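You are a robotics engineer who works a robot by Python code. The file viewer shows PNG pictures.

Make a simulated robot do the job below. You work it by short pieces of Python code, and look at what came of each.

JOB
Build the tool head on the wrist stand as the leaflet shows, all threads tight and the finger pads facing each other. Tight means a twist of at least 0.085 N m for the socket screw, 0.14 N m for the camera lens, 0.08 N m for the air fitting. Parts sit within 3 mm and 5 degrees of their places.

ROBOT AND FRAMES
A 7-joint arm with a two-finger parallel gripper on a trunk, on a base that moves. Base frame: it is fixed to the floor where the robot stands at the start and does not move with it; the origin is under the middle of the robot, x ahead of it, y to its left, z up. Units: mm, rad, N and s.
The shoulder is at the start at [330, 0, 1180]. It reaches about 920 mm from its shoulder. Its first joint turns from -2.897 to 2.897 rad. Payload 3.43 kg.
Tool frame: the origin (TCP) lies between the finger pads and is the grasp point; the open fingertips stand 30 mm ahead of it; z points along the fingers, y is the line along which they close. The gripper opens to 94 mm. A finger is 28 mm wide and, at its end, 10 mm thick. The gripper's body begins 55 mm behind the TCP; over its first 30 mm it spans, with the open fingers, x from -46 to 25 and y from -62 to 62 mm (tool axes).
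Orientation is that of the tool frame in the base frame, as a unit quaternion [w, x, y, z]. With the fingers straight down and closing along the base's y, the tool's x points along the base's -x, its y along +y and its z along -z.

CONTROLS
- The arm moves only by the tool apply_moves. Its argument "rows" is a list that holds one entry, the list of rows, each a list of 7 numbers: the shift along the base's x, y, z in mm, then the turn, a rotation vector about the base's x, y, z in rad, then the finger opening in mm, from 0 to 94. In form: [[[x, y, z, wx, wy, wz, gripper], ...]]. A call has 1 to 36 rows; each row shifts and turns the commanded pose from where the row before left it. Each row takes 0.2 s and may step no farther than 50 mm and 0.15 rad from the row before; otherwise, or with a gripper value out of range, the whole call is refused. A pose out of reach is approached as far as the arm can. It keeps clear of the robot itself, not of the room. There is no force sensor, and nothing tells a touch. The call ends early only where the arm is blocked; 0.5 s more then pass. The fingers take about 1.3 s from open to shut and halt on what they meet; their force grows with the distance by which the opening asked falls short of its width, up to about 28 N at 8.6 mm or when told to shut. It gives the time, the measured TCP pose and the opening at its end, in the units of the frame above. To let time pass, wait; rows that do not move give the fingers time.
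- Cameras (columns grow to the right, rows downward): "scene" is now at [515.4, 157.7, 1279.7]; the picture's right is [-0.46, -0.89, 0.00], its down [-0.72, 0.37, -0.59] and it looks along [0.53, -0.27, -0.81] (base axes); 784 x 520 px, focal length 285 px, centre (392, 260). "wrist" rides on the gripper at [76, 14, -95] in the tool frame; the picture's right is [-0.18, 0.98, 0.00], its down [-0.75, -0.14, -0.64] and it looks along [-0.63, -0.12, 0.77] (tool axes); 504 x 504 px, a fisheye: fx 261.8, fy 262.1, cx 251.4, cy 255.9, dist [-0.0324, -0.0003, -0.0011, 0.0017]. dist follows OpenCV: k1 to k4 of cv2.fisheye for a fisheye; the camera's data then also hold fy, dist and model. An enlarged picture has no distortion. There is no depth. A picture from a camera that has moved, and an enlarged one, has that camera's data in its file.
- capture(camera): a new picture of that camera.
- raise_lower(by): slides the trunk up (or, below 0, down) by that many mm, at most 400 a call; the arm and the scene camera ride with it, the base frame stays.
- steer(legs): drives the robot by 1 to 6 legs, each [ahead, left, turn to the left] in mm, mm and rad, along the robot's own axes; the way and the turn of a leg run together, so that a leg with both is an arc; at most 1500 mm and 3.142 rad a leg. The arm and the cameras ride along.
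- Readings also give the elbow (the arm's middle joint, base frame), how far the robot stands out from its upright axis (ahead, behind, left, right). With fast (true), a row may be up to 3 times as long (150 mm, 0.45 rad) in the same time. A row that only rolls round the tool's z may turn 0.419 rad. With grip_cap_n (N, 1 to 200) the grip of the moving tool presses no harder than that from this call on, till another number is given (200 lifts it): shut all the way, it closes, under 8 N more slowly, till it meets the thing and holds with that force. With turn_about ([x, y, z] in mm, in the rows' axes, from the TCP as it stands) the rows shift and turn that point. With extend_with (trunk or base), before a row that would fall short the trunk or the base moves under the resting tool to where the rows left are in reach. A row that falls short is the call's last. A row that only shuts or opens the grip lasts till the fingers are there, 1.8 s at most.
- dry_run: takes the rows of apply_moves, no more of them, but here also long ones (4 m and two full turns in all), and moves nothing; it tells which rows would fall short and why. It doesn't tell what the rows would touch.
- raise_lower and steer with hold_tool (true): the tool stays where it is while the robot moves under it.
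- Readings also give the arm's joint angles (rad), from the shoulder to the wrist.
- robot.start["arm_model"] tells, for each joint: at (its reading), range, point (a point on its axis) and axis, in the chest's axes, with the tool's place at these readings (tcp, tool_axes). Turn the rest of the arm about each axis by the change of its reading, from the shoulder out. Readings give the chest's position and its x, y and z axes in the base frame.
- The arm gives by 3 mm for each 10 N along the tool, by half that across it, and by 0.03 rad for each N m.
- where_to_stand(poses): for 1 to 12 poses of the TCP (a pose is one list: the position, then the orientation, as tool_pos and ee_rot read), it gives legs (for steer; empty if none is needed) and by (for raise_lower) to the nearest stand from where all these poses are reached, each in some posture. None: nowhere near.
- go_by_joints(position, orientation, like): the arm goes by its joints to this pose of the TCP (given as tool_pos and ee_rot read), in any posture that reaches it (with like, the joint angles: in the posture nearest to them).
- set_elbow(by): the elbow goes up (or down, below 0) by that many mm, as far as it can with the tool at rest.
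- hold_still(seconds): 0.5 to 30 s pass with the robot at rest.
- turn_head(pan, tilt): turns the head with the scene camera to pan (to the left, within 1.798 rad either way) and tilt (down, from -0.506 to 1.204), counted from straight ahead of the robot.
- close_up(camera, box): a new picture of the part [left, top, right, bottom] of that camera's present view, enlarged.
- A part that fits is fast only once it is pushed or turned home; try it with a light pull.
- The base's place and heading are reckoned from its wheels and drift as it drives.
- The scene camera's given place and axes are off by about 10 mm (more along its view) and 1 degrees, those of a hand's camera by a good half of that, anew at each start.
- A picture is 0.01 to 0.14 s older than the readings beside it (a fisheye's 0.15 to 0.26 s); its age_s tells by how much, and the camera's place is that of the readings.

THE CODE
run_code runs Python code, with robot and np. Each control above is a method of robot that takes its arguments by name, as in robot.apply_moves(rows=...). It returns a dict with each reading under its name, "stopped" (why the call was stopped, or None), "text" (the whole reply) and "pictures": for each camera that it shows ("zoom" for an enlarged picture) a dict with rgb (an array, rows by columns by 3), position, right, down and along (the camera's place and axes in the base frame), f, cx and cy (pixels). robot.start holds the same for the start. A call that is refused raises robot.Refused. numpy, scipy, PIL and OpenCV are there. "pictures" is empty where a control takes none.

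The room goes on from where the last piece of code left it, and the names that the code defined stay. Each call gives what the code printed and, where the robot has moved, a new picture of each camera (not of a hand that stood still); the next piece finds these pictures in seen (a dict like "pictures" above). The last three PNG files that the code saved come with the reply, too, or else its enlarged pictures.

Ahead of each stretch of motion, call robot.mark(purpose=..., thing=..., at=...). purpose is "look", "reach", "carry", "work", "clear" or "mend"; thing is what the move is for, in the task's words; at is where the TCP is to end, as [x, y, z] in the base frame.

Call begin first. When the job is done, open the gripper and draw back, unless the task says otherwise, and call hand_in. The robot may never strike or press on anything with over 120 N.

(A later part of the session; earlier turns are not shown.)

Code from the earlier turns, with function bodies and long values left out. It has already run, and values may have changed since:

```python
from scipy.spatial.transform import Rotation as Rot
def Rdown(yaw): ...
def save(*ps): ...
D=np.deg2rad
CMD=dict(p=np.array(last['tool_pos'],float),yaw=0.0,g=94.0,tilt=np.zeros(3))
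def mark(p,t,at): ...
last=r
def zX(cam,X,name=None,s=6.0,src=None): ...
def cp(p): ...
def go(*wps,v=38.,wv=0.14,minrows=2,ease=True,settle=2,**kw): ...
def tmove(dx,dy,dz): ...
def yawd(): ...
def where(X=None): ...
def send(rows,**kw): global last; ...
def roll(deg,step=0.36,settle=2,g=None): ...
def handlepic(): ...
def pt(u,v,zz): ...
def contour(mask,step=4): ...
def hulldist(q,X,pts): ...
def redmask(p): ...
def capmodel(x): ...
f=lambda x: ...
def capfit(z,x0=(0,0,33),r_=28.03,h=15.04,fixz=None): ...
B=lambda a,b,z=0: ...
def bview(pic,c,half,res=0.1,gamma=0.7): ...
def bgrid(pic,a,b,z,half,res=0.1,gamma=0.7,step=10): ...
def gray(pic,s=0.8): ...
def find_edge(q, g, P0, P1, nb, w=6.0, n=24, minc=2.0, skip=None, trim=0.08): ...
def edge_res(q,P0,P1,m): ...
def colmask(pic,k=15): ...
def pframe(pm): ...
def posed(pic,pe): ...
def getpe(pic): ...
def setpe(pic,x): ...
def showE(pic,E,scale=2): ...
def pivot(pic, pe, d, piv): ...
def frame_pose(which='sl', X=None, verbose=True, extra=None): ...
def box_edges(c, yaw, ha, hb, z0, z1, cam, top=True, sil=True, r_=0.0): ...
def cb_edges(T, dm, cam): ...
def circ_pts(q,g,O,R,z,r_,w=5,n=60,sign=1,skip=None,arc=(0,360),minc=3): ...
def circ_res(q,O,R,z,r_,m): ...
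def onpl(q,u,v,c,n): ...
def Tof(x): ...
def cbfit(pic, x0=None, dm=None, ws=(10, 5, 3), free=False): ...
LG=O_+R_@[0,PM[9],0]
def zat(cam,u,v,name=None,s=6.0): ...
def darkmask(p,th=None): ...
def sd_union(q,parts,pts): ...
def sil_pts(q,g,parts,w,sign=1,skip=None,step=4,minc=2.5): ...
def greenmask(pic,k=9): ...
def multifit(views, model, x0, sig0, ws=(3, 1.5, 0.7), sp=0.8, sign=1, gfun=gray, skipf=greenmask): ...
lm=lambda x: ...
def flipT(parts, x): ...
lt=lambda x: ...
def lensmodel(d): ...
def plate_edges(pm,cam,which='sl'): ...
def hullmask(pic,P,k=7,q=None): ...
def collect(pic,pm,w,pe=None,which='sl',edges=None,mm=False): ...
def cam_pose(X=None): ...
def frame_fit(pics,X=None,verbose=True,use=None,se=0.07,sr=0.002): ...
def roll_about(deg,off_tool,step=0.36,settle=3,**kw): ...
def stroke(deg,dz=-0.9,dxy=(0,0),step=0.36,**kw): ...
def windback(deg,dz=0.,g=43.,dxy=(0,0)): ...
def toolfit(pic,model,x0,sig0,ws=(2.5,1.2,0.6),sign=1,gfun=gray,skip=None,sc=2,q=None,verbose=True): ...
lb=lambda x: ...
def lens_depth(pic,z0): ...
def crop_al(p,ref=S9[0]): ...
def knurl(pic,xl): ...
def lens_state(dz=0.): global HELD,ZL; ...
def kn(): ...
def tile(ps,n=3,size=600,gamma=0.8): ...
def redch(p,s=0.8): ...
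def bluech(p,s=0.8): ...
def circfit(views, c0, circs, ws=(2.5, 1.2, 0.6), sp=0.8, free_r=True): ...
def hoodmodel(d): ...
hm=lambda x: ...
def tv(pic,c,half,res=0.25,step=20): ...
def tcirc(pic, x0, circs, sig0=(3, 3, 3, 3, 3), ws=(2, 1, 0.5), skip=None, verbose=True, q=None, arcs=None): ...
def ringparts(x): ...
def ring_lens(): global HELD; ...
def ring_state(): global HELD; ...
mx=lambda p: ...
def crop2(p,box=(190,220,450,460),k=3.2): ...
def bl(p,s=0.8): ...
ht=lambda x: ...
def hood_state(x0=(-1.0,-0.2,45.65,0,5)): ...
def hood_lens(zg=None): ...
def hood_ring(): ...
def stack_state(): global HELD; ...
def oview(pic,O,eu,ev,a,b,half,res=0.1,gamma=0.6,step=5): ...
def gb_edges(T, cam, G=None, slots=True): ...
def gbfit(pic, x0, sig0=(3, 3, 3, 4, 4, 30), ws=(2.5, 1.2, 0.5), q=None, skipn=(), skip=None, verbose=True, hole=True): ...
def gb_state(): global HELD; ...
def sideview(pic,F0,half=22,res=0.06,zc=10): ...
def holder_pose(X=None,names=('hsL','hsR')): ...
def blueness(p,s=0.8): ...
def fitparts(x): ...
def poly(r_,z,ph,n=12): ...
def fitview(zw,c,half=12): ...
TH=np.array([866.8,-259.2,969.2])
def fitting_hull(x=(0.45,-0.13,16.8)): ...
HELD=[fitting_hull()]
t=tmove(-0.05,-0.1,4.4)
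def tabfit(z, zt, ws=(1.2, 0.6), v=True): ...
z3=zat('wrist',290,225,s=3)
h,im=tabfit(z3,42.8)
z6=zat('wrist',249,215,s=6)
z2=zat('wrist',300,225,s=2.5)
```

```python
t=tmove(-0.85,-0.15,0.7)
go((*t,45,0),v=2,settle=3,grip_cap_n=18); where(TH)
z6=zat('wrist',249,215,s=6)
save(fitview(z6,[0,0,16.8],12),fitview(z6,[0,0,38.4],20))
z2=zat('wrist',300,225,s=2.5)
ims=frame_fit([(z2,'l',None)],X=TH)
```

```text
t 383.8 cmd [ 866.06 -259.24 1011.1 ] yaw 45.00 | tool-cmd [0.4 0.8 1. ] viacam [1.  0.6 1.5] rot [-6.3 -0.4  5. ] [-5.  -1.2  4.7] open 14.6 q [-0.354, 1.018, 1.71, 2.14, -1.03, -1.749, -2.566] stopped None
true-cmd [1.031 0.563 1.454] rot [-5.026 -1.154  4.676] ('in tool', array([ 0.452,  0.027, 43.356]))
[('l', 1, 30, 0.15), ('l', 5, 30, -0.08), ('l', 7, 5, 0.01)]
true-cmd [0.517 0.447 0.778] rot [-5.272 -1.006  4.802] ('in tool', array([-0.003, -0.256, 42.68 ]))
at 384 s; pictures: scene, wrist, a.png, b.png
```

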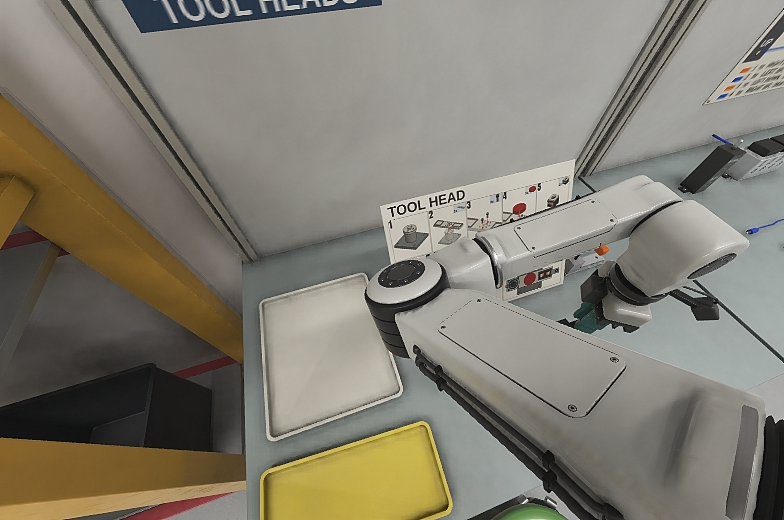

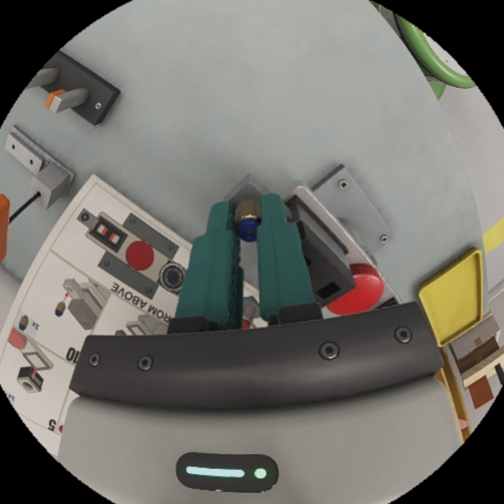

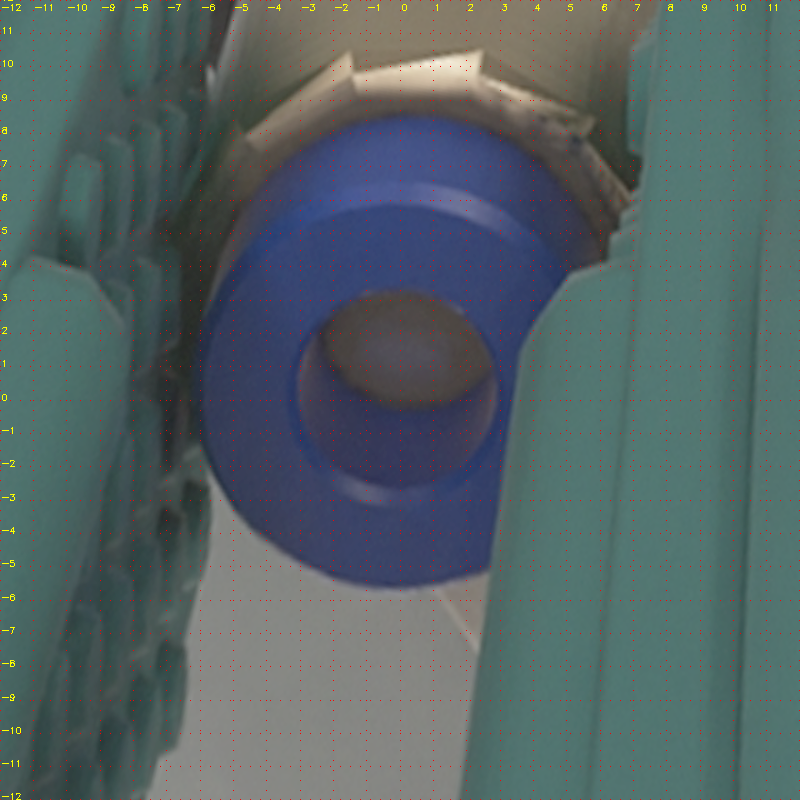

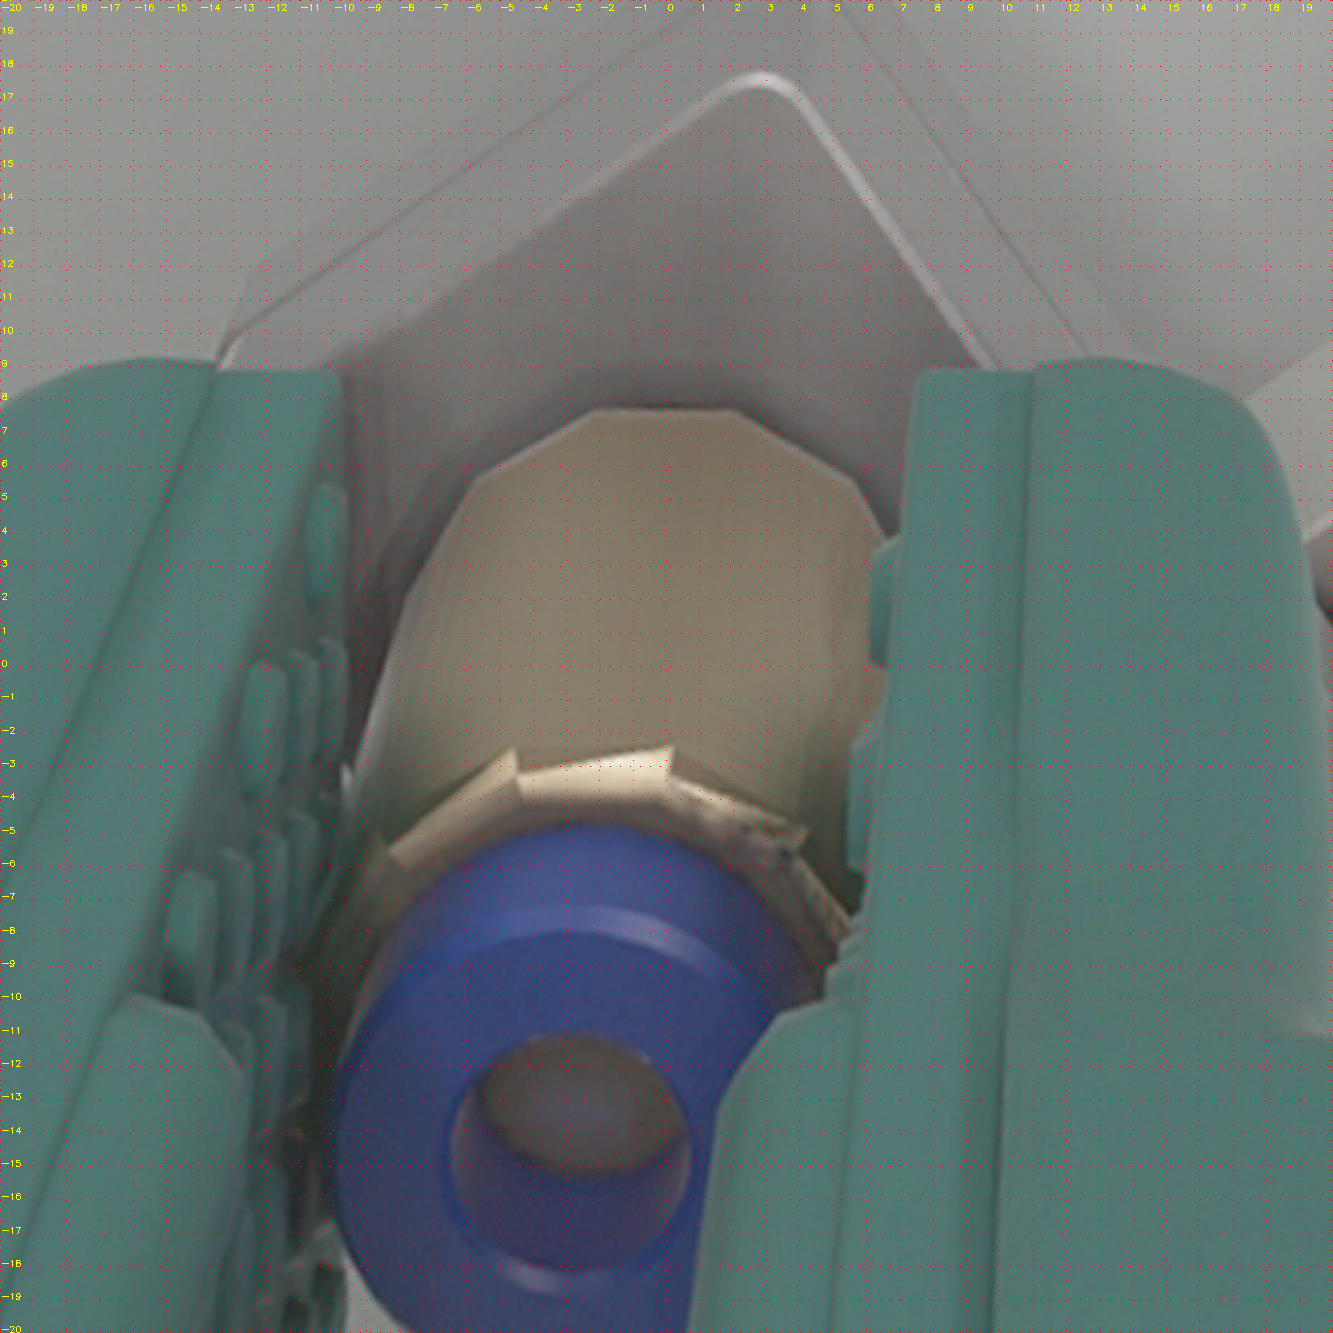

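```python
mark('work','air fitting',(866.8,-259.2,1007.6))
send([[0,0,-1.2,0,0,0,0.]]+roll(-305,0.33,3,0.),grip_cap_n=18); where(TH)
z6=zat('wrist',249,215,s=6)
z2=zat('wrist',252,235,s=2.2)
save(fitview(z6,[0,0,16.8],12),fitview(z6,[0,0,38.4],20),z2)
```

```text
t 388.3 cmd [ 866.06 -259.24 1009.9 ] yaw -260.00 | tool-cmd [-0.8  0.   0.8] viacam [0.4 0.7 0.4] rot [2.8 0.2 4. ] [2.2 1.1 3.8] open 14.6 q [0.0, 1.719, 2.199, 2.101, -1.367, -0.956, 2.417] stopped None
true-cmd [0.432 0.67  0.373] rot [2.245 1.072 3.836] ('in tool', array([ 0.77 , -0.223, 41.071]))
at 388 s; pictures: scene, wrist, a.png, b.png, c.png
```

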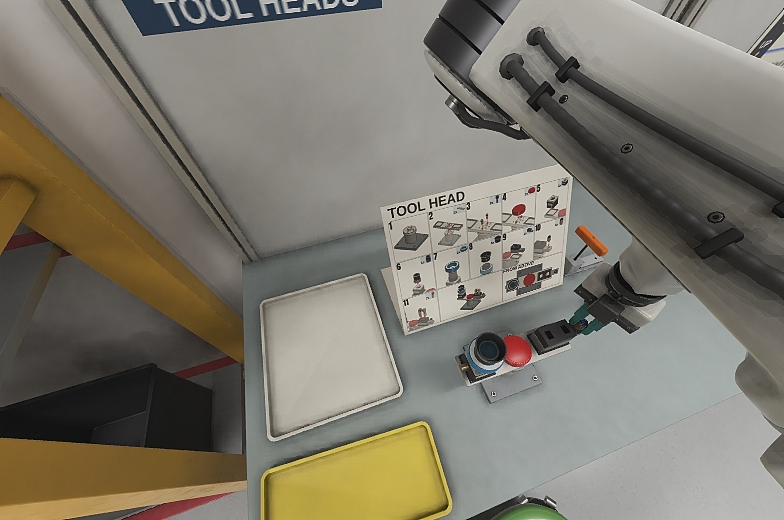

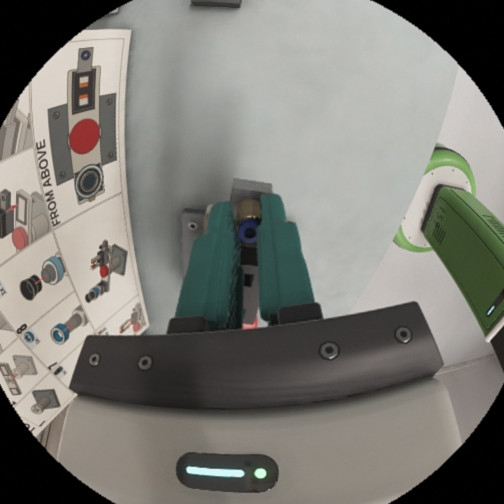

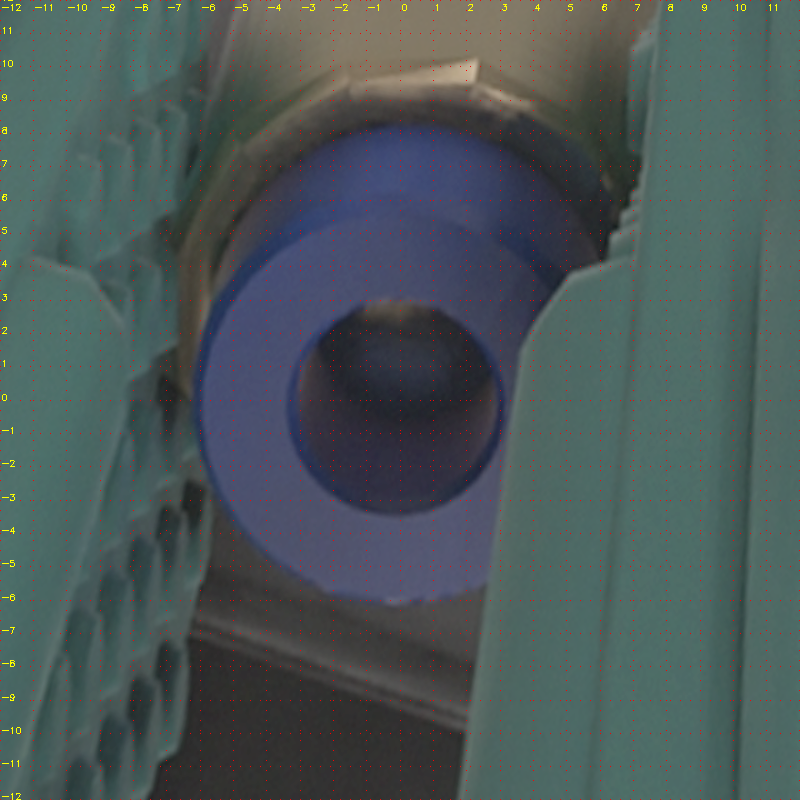

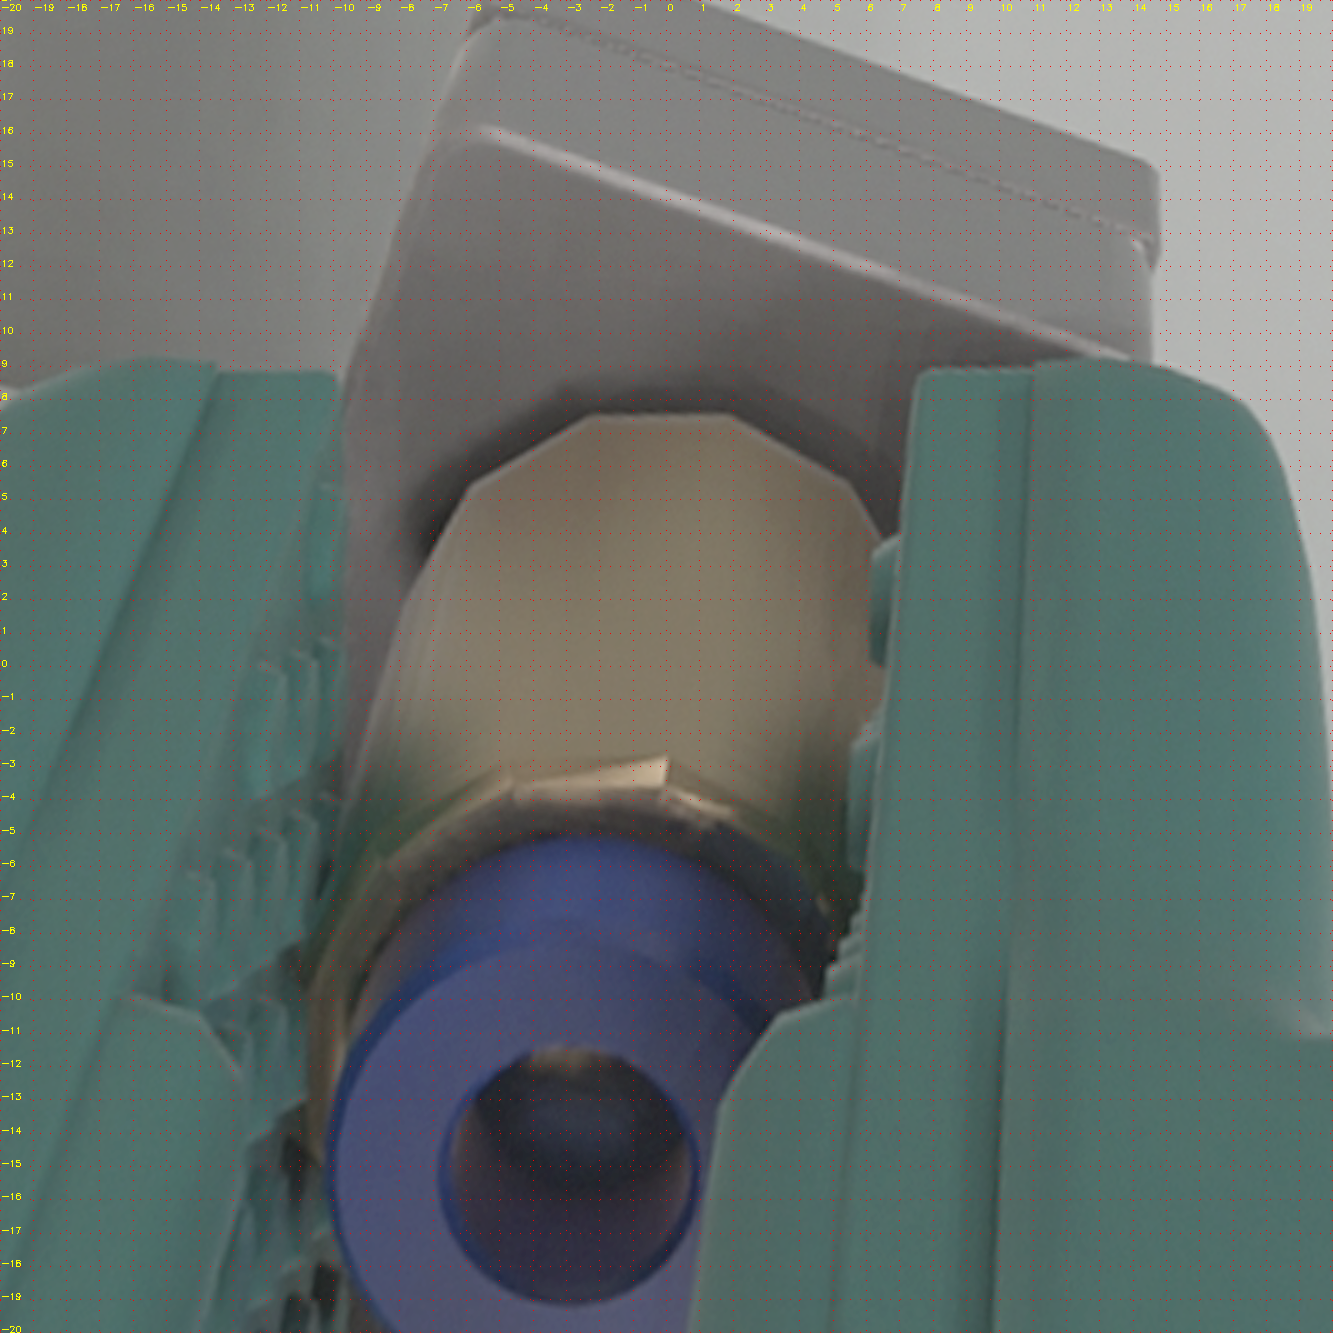

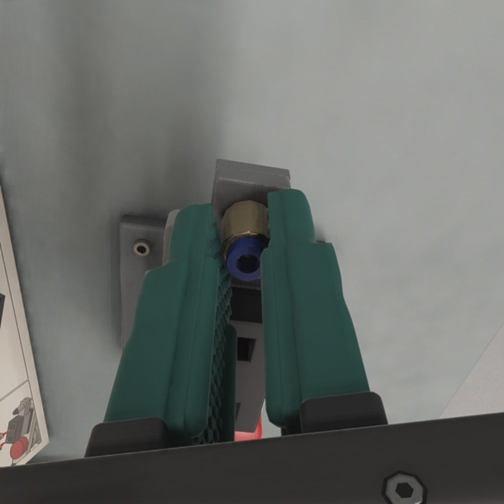

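```python
zs=zX('scene',TH+[0,0,10],s=12); zs6=zX('scene',TH+[0,15,10],s=6)
save(zs,zs6)
print(last['text'])
```

```text
clock: 388.3
tool_pos: [865.3, -259.2, 1010.7]
ee_rot: [-0.001, 0.767, -0.641, -0.001]
opening: 14.6
joint angles: [0.0, 1.719, 2.199, 2.101, -1.367, -0.956, 2.417]
elbow: [1028.7, -48.0, 1412.8]
joints allow a turn about the tool's z of: [0.698, -5.934]
trunk travel left (down, up): [-570.0, 40.0]
robot x, y, heading: [324.0, -15.4, -0.001]
stands out: [772.0, 450.0, 297.0, 346.0]
chest position: [657.9, -17.5, 1379.8]
chest axes: [[1.0, -0.0004, -0.0002], [0.0004, 1.0, 0.0], [0.0002, 0.0, 1.0]]
head pan, tilt: [-0.473, 0.937]
at 388 s; pictures: a.png, b.png
```

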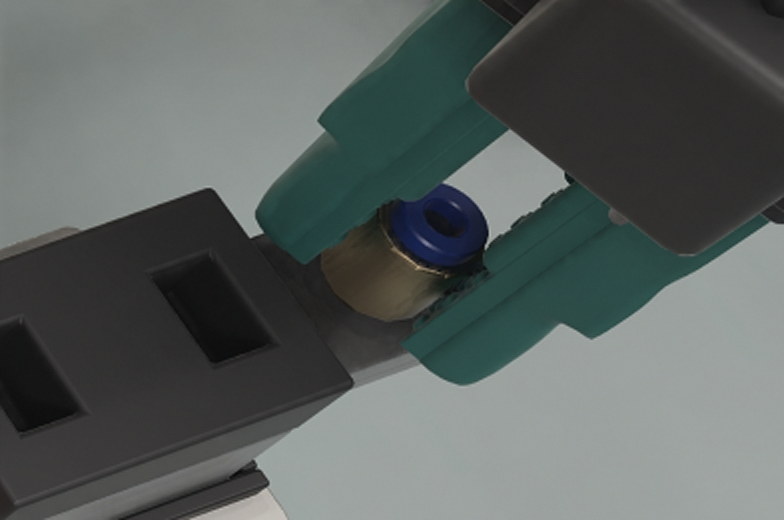

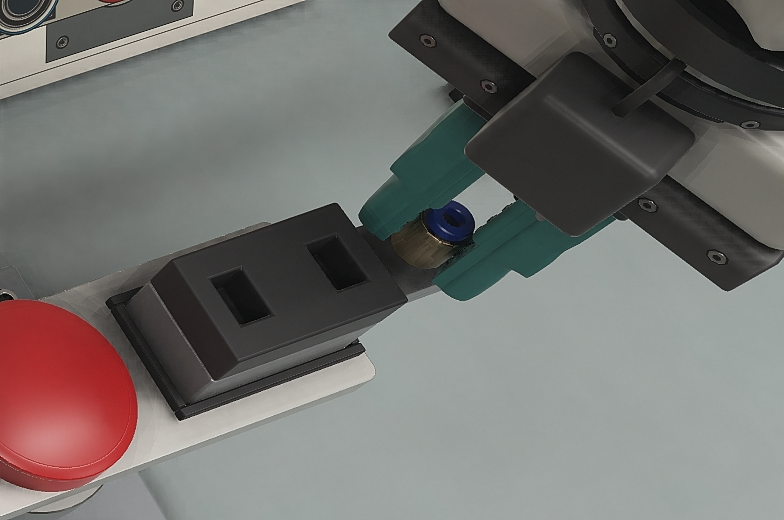

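```python
def fit_scene(show=True):
    zs=zX('scene',TH+[0,15,10],s=6); q=cp(zs)
    x,im=gbfit(zs,[*LG,0,0,D(-99.57)*1000],sig0=(2,2,0.2,1,1,3),ws=(2.0,1.0,0.6),q=q,hole=False,skipn=('tabE','tab+1','tab-1'))
    Rb=Rot.from_rotvec(x[3:6]/1000).as_matrix(); h=x[:3]+Rb@[56,0,22]
    xf,im2=toolfit(zs,lambda x:[p+x for p in fitparts(0)],h+[0,0,24],(0.2,0.2,4),ws=(2,1,0.6),sign=-1,gfun=blueness,q=q,sc=1)
    print('hole',h,'blue top above tab',xf-h); return im,im2,zs
im,im2,zs=fit_scene(); FS=[zs]
save(im,im2)
```

```text
body [  876.307  -205.054   947.061     0.666    -0.161 -1734.849] [('top0', 12, -0.44), ('ver0', 30, 0.01), ('top1', 30, -0.14), ('mid2', 30, -0.13), ('bot2', 24, 0.12), ('ver2', 30, 0.07), ('mid3', 30, -0.13), ('bot3', 30, -0.08)]
fit [ 866.967 -260.306  993.531] med 0.56 20
hole [ 867.149 -260.308  969.041] blue top above tab [-0.182  0.002 24.49 ]
at 388 s; pictures: a.png, b.png
```

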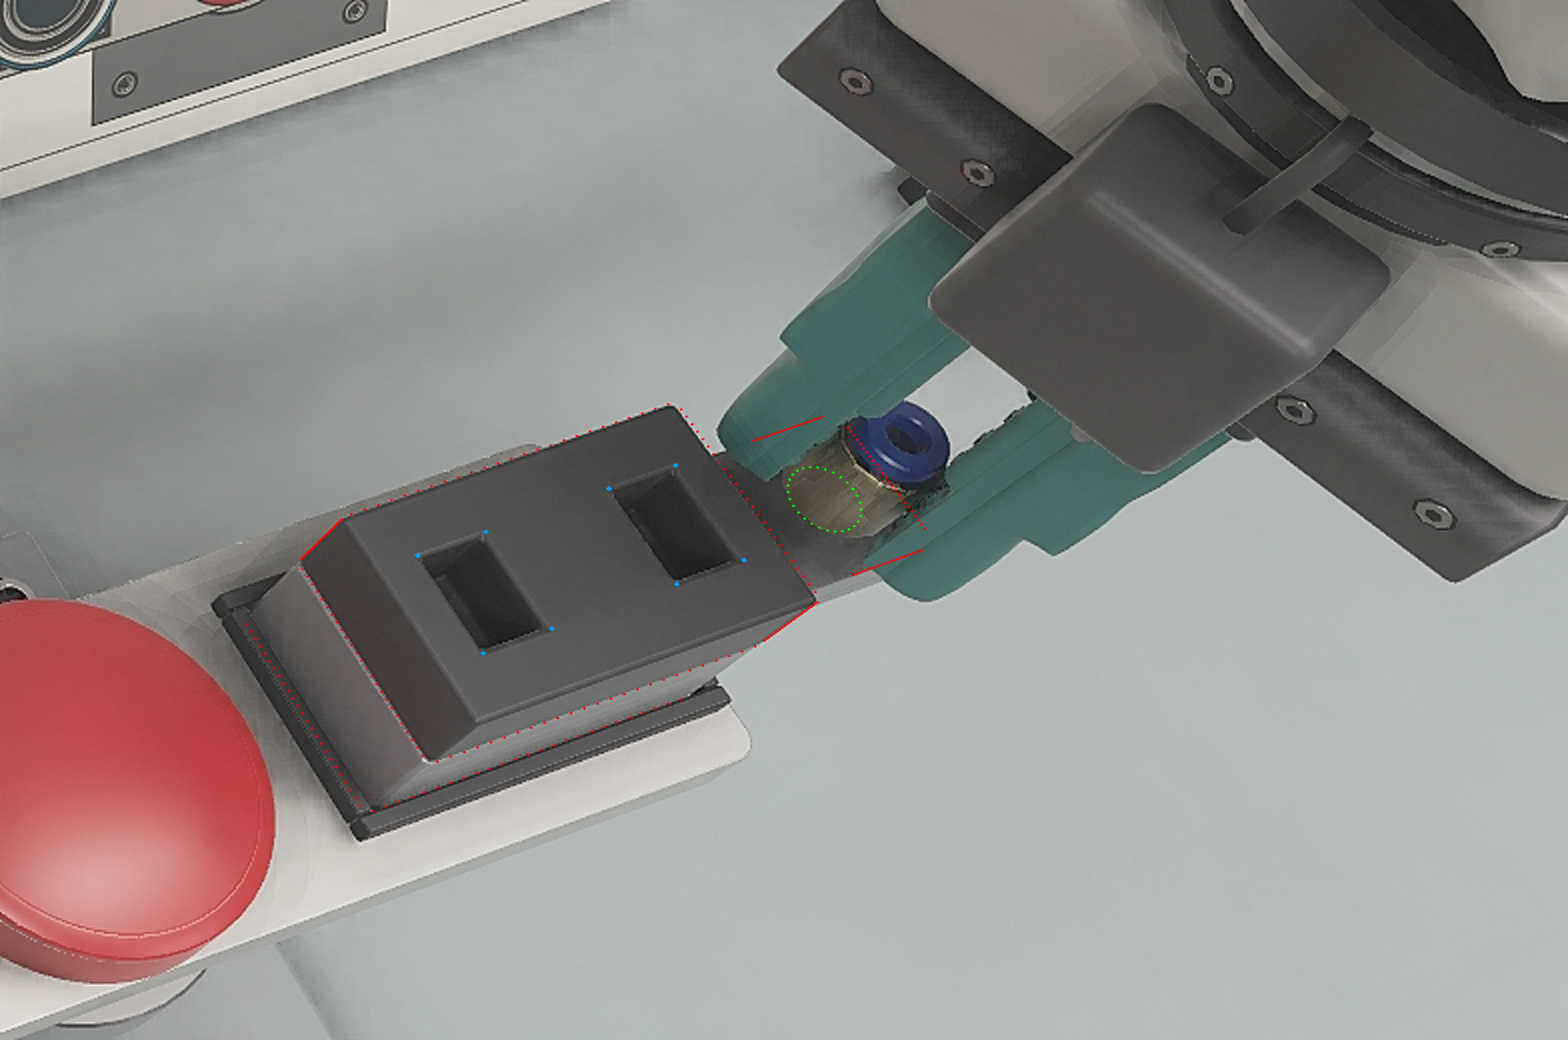

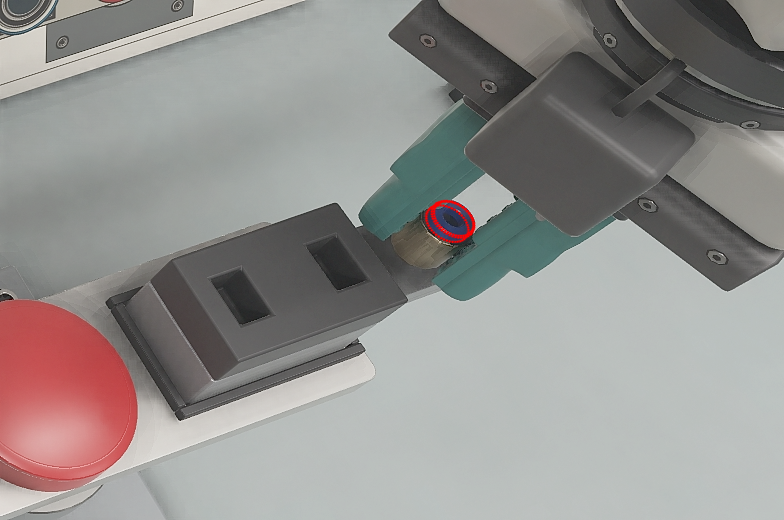

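```python
def wind(deg,dz=0.,dxy=(0,0),g=21.,up=10.,settle=4):
    a=D(deg)-0.28; n=int(np.ceil(a/0.40))
    rows=[[0,0,0,0,0,0,g],[0,0,up,0,0,0.14,g]]+[[0,0,0,0,0,a/n,g]]*n+[[dxy[0],dxy[1],(-up+dz)*0.6,0,0,0.11,g],[0,0,(-up+dz)*0.4,0,0,0.03,g]]+[[0,0,0,0,0,0,g]]*settle
    send([[float(v) for v in r] for r in rows])
wind(300,dz=0.); where(TH)
z6=zat('wrist',249,215,s=6)
save(fitview(z6,[0,0,16.8],12),fitview(z6,[0,0,38.4],20))
z2=zat('wrist',300,225,s=2.5)
ims=frame_fit([(z2,'l',None)],X=TH)
```

```text
t 392.9 cmd [ 866.06 -259.24 1009.9 ] yaw 40.00 | tool-cmd [-1.   1.5  1.5] viacam [ 0.4  1.1 -0.1] rot [-4.4  0.5  4.2] [-3.8  0.2  4.8] open 20.7 q [-0.323, 1.114, 1.772, 2.133, -1.082, -1.651, -2.538] stopped None
true-cmd [ 0.387  1.081 -0.059] rot [-3.762  0.235  4.773] ('in tool', array([ 0.293, -0.911, 40.645]))
[('l', 1, 30, 0.15), ('l', 5, 30, -0.1)]
true-cmd [-0.259  1.179 -0.724] rot [-3.875  0.443  4.809] ('in tool', array([-0.145, -1.408, 39.979]))
at 393 s; pictures: scene, wrist, a.png, b.png
```

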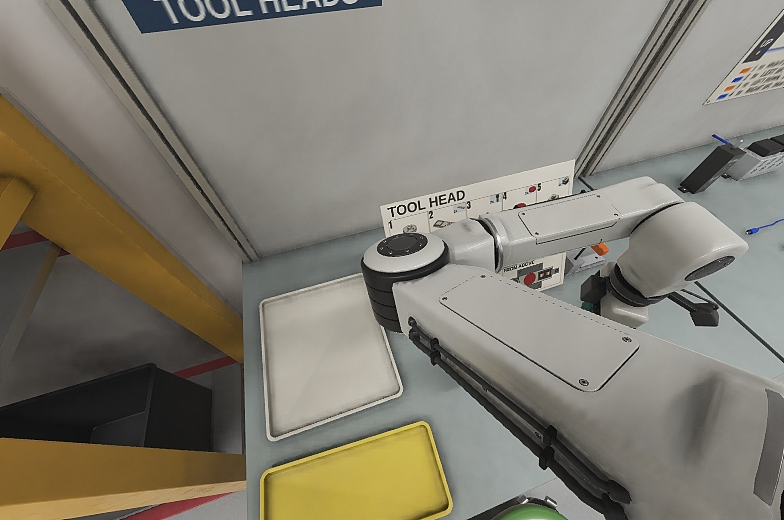

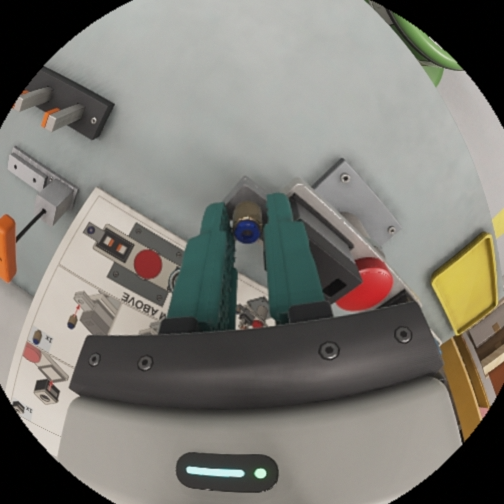

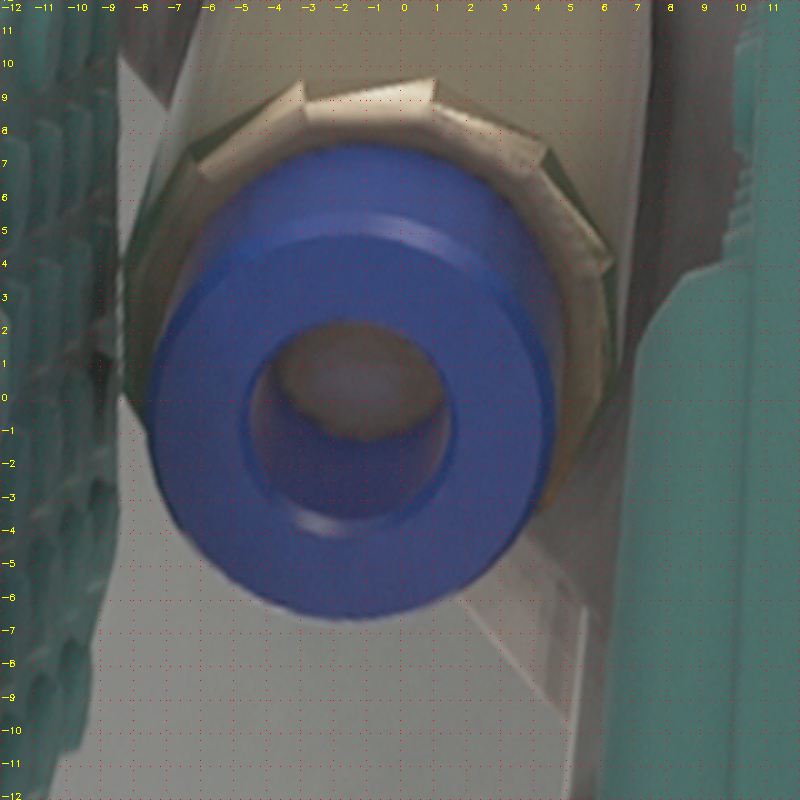

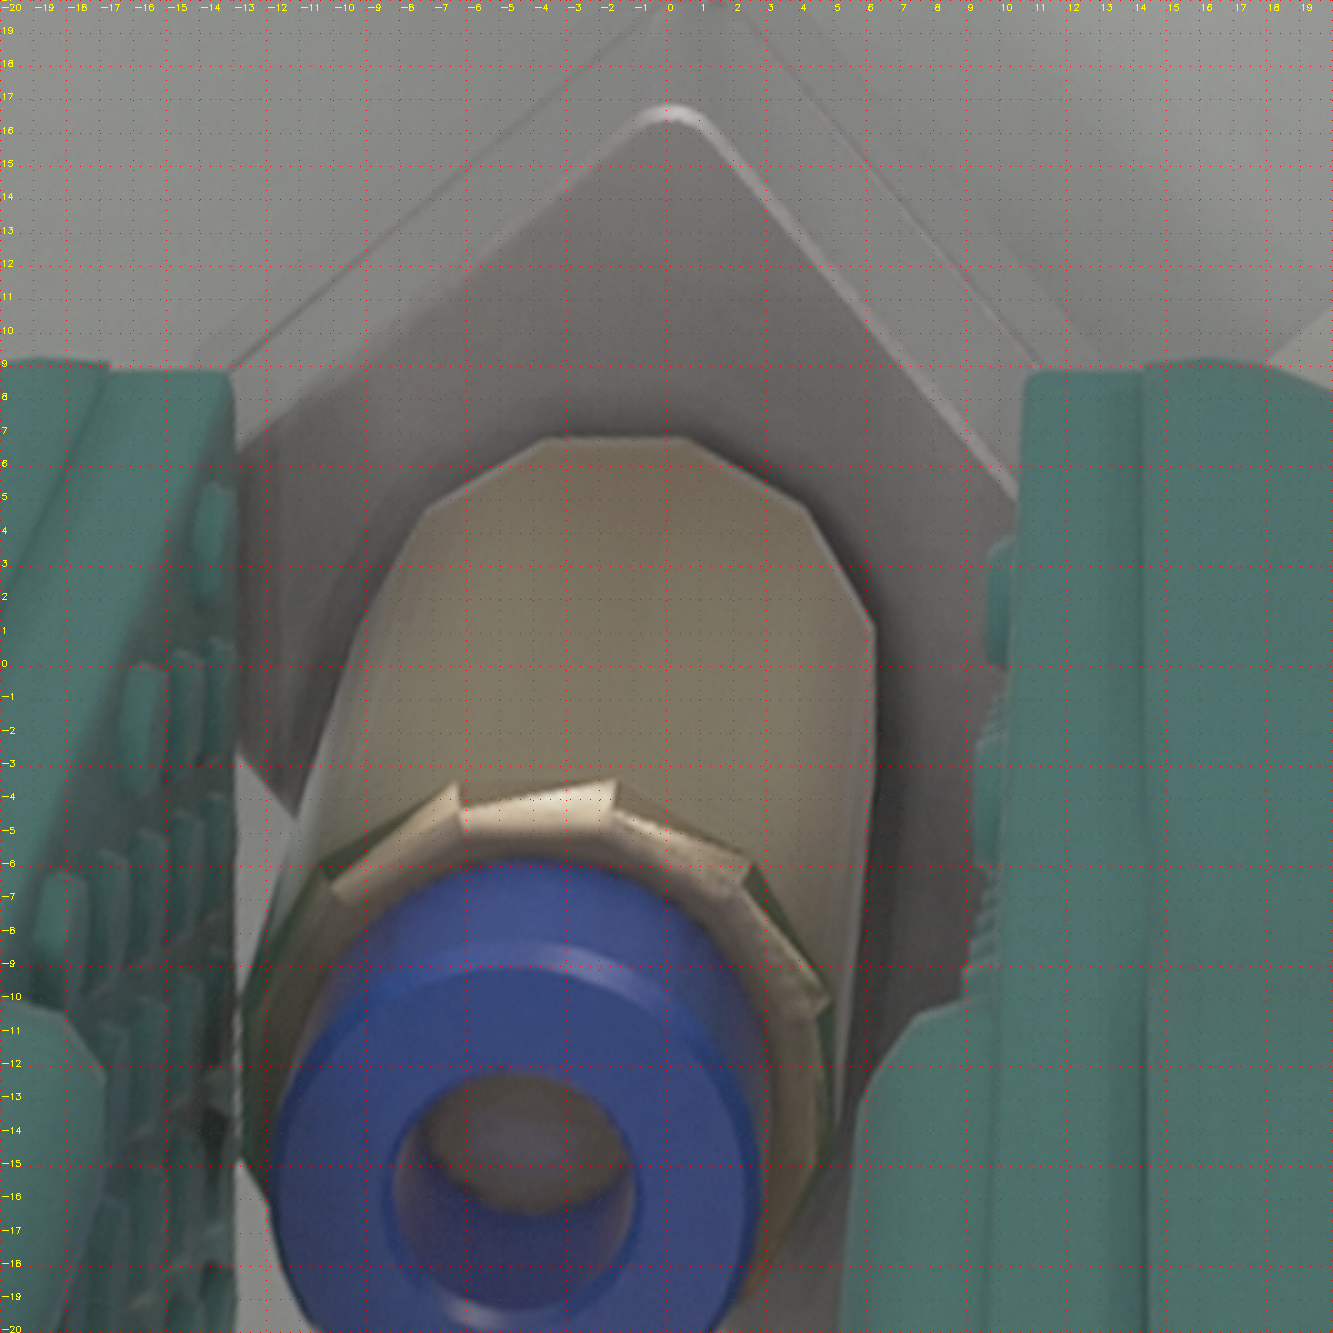

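```python
d=Rdown(CMD['yaw'])@np.array([0,-0.9,0])
stroke(-300,dz=-0.8,dxy=d[:2],step=0.33,grip_cap_n=18); where(TH)
z6=zat('wrist',249,215,s=6)
im,im2,zs=fit_scene(); FS.append(zs)
save(fitview(z6,[0,0,16.8],12),fitview(z6,[0,0,38.4],20),im2)
```

```text
t 398.2 cmd [ 866.63 -259.93 1009.1 ] yaw -260.00 | tool-cmd [-0.  -0.6  0.4] viacam [ 0.7 -0.1  0.5] rot [0.  0.  5.3] [1.  0.8 4.7] open 14.6 q [0.026, 1.747, 2.229, 2.098, -1.379, -0.916, 2.403] stopped None
true-cmd [ 0.709 -0.054  0.48 ] rot [1.04  0.826 4.721] ('in tool', array([-0.824,  0.369, 40.381]))
body [  876.475  -205.661   947.153    -0.111     0.343 -1734.856] [('ver0', 30, -0.09), ('top1', 30, -0.12), ('mid2', 30, -0.04), ('bot2', 4, 0.32), ('ver2', 30, -0.01), ('mid3', 30, -0.18), ('bot3', 30, 0.28)]
fit [ 867.184 -260.913  992.231] med 0.27 20
hole [ 867.334 -260.913  969.146] blue top above tab [-0.15   0.    23.085]
at 398 s; pictures: scene, wrist, a.png, b.png, c.png
```

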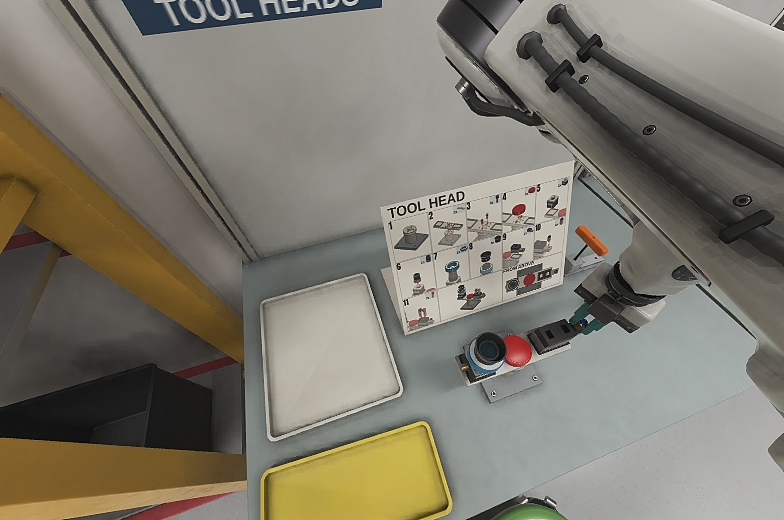

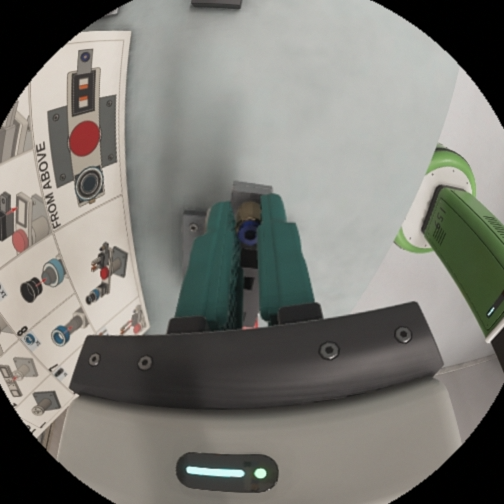

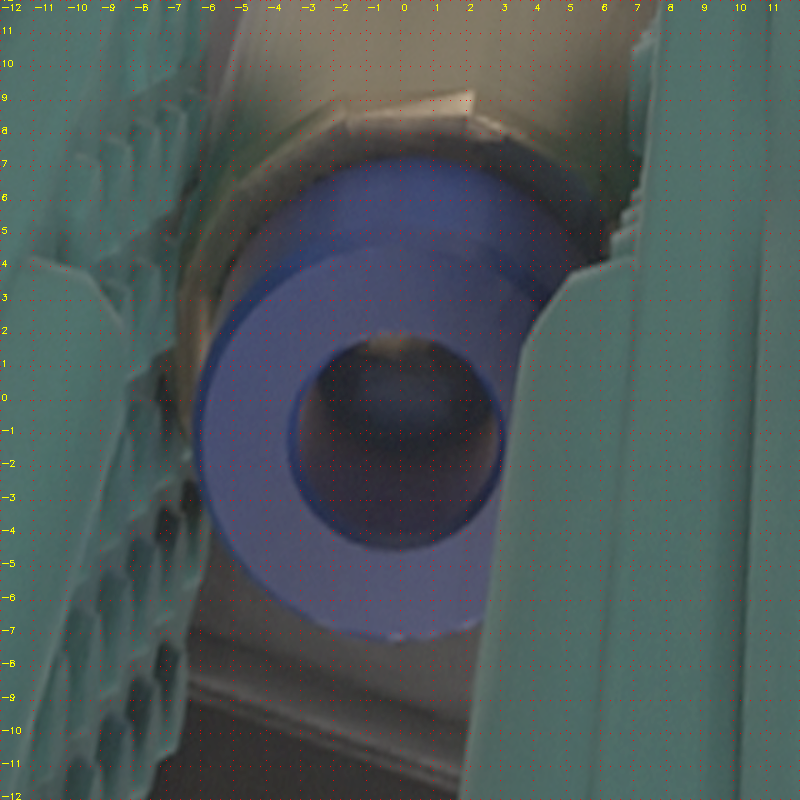

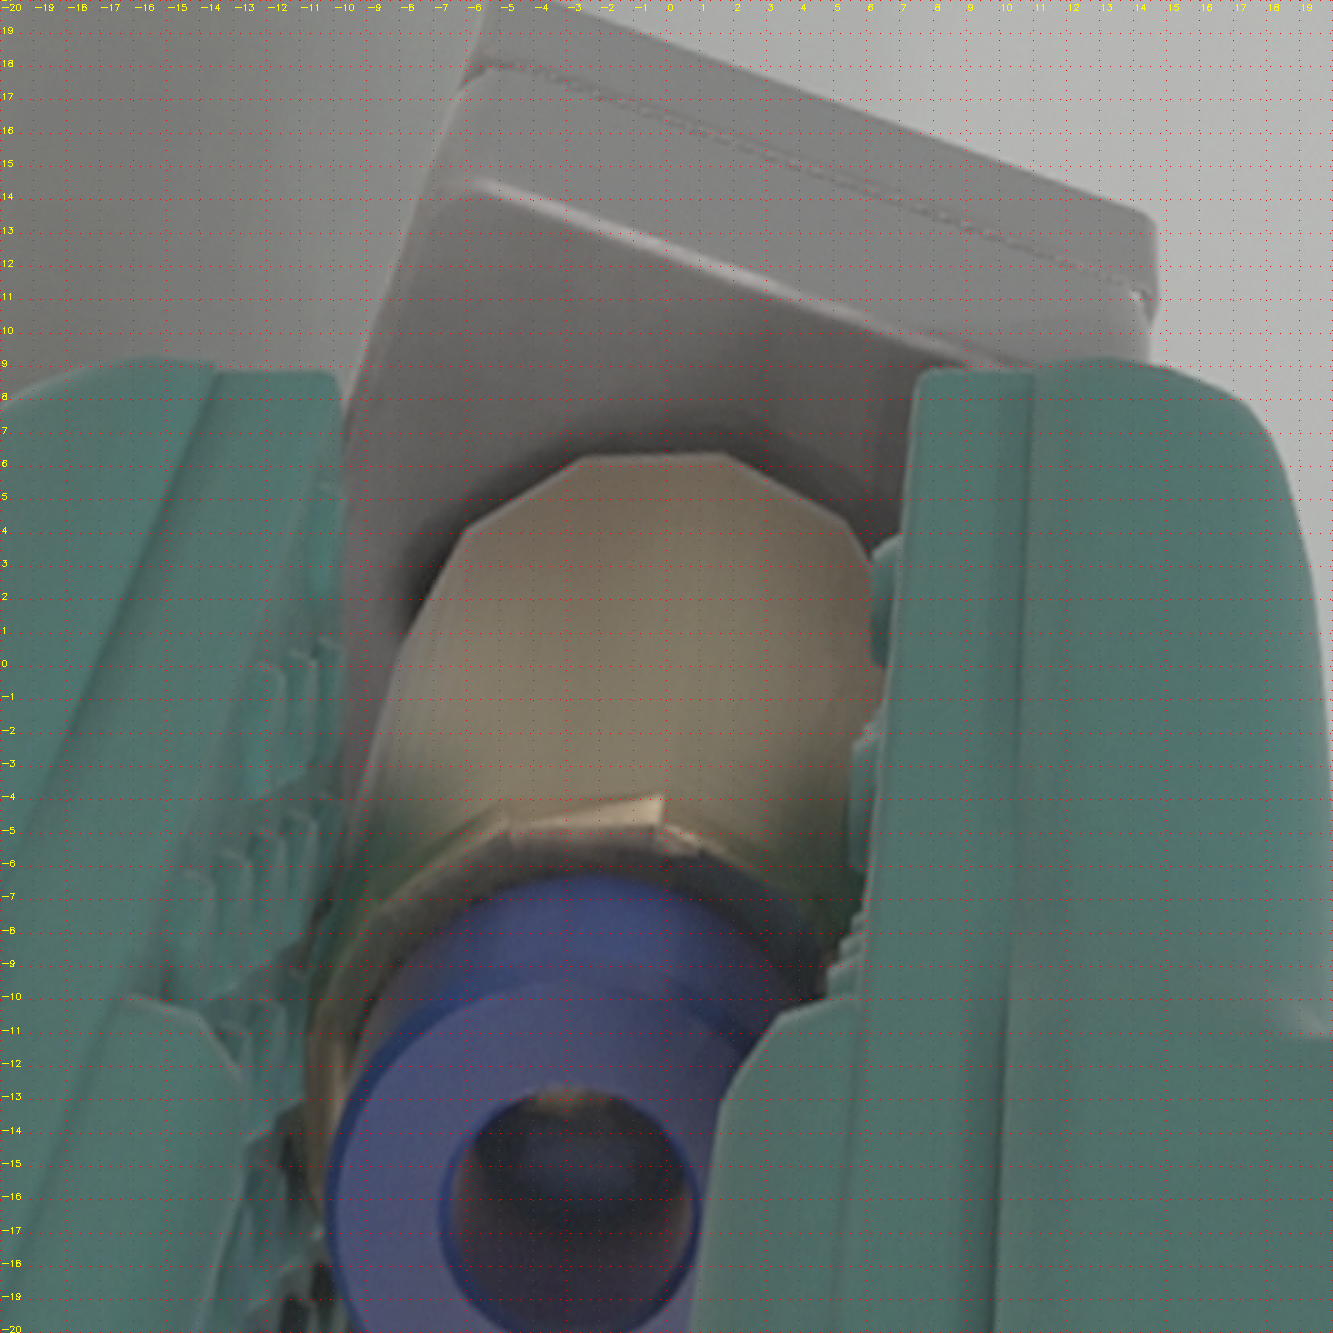

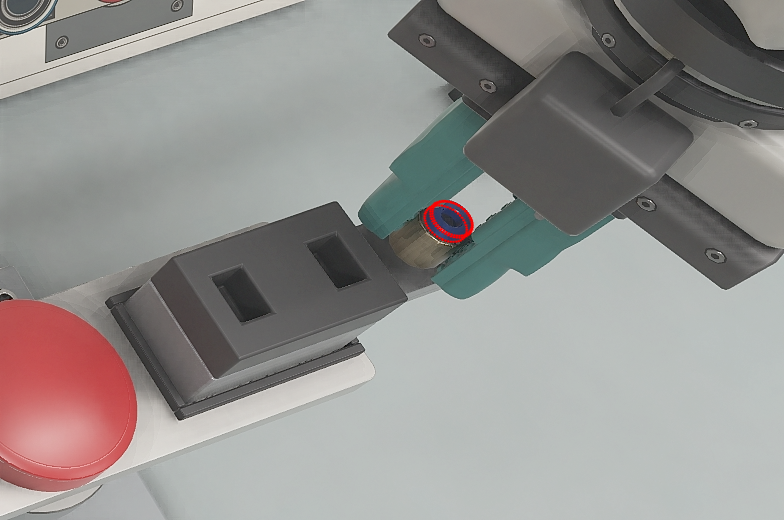

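```python
W10=[z6]
wind(300,dz=0.,dxy=(0.3,0.2)); where(TH)
z6=zat('wrist',249,215,s=6); W10.append(z6)
save(fitview(z6,[0,0,16.8],12),fitview(z6,[0,0,38.4],20))
```

```text
t 403.4 cmd [ 866.93 -259.73 1009.1 ] yaw 40.00 | tool-cmd [0.3 0.6 0.7] viacam [1.1 1.7 1.1] rot [-3.2  3.1  2.3] [-2.3  1.7  1.7] open 20.7 q [-0.295, 1.201, 1.824, 2.121, -1.129, -1.557, -2.576] stopped None
true-cmd [1.088 1.706 1.101] rot [-2.298  1.665  1.746] ('in tool', array([ 1.578, -0.082, 41.005]))
at 403 s; pictures: scene, wrist, a.png, b.png
```

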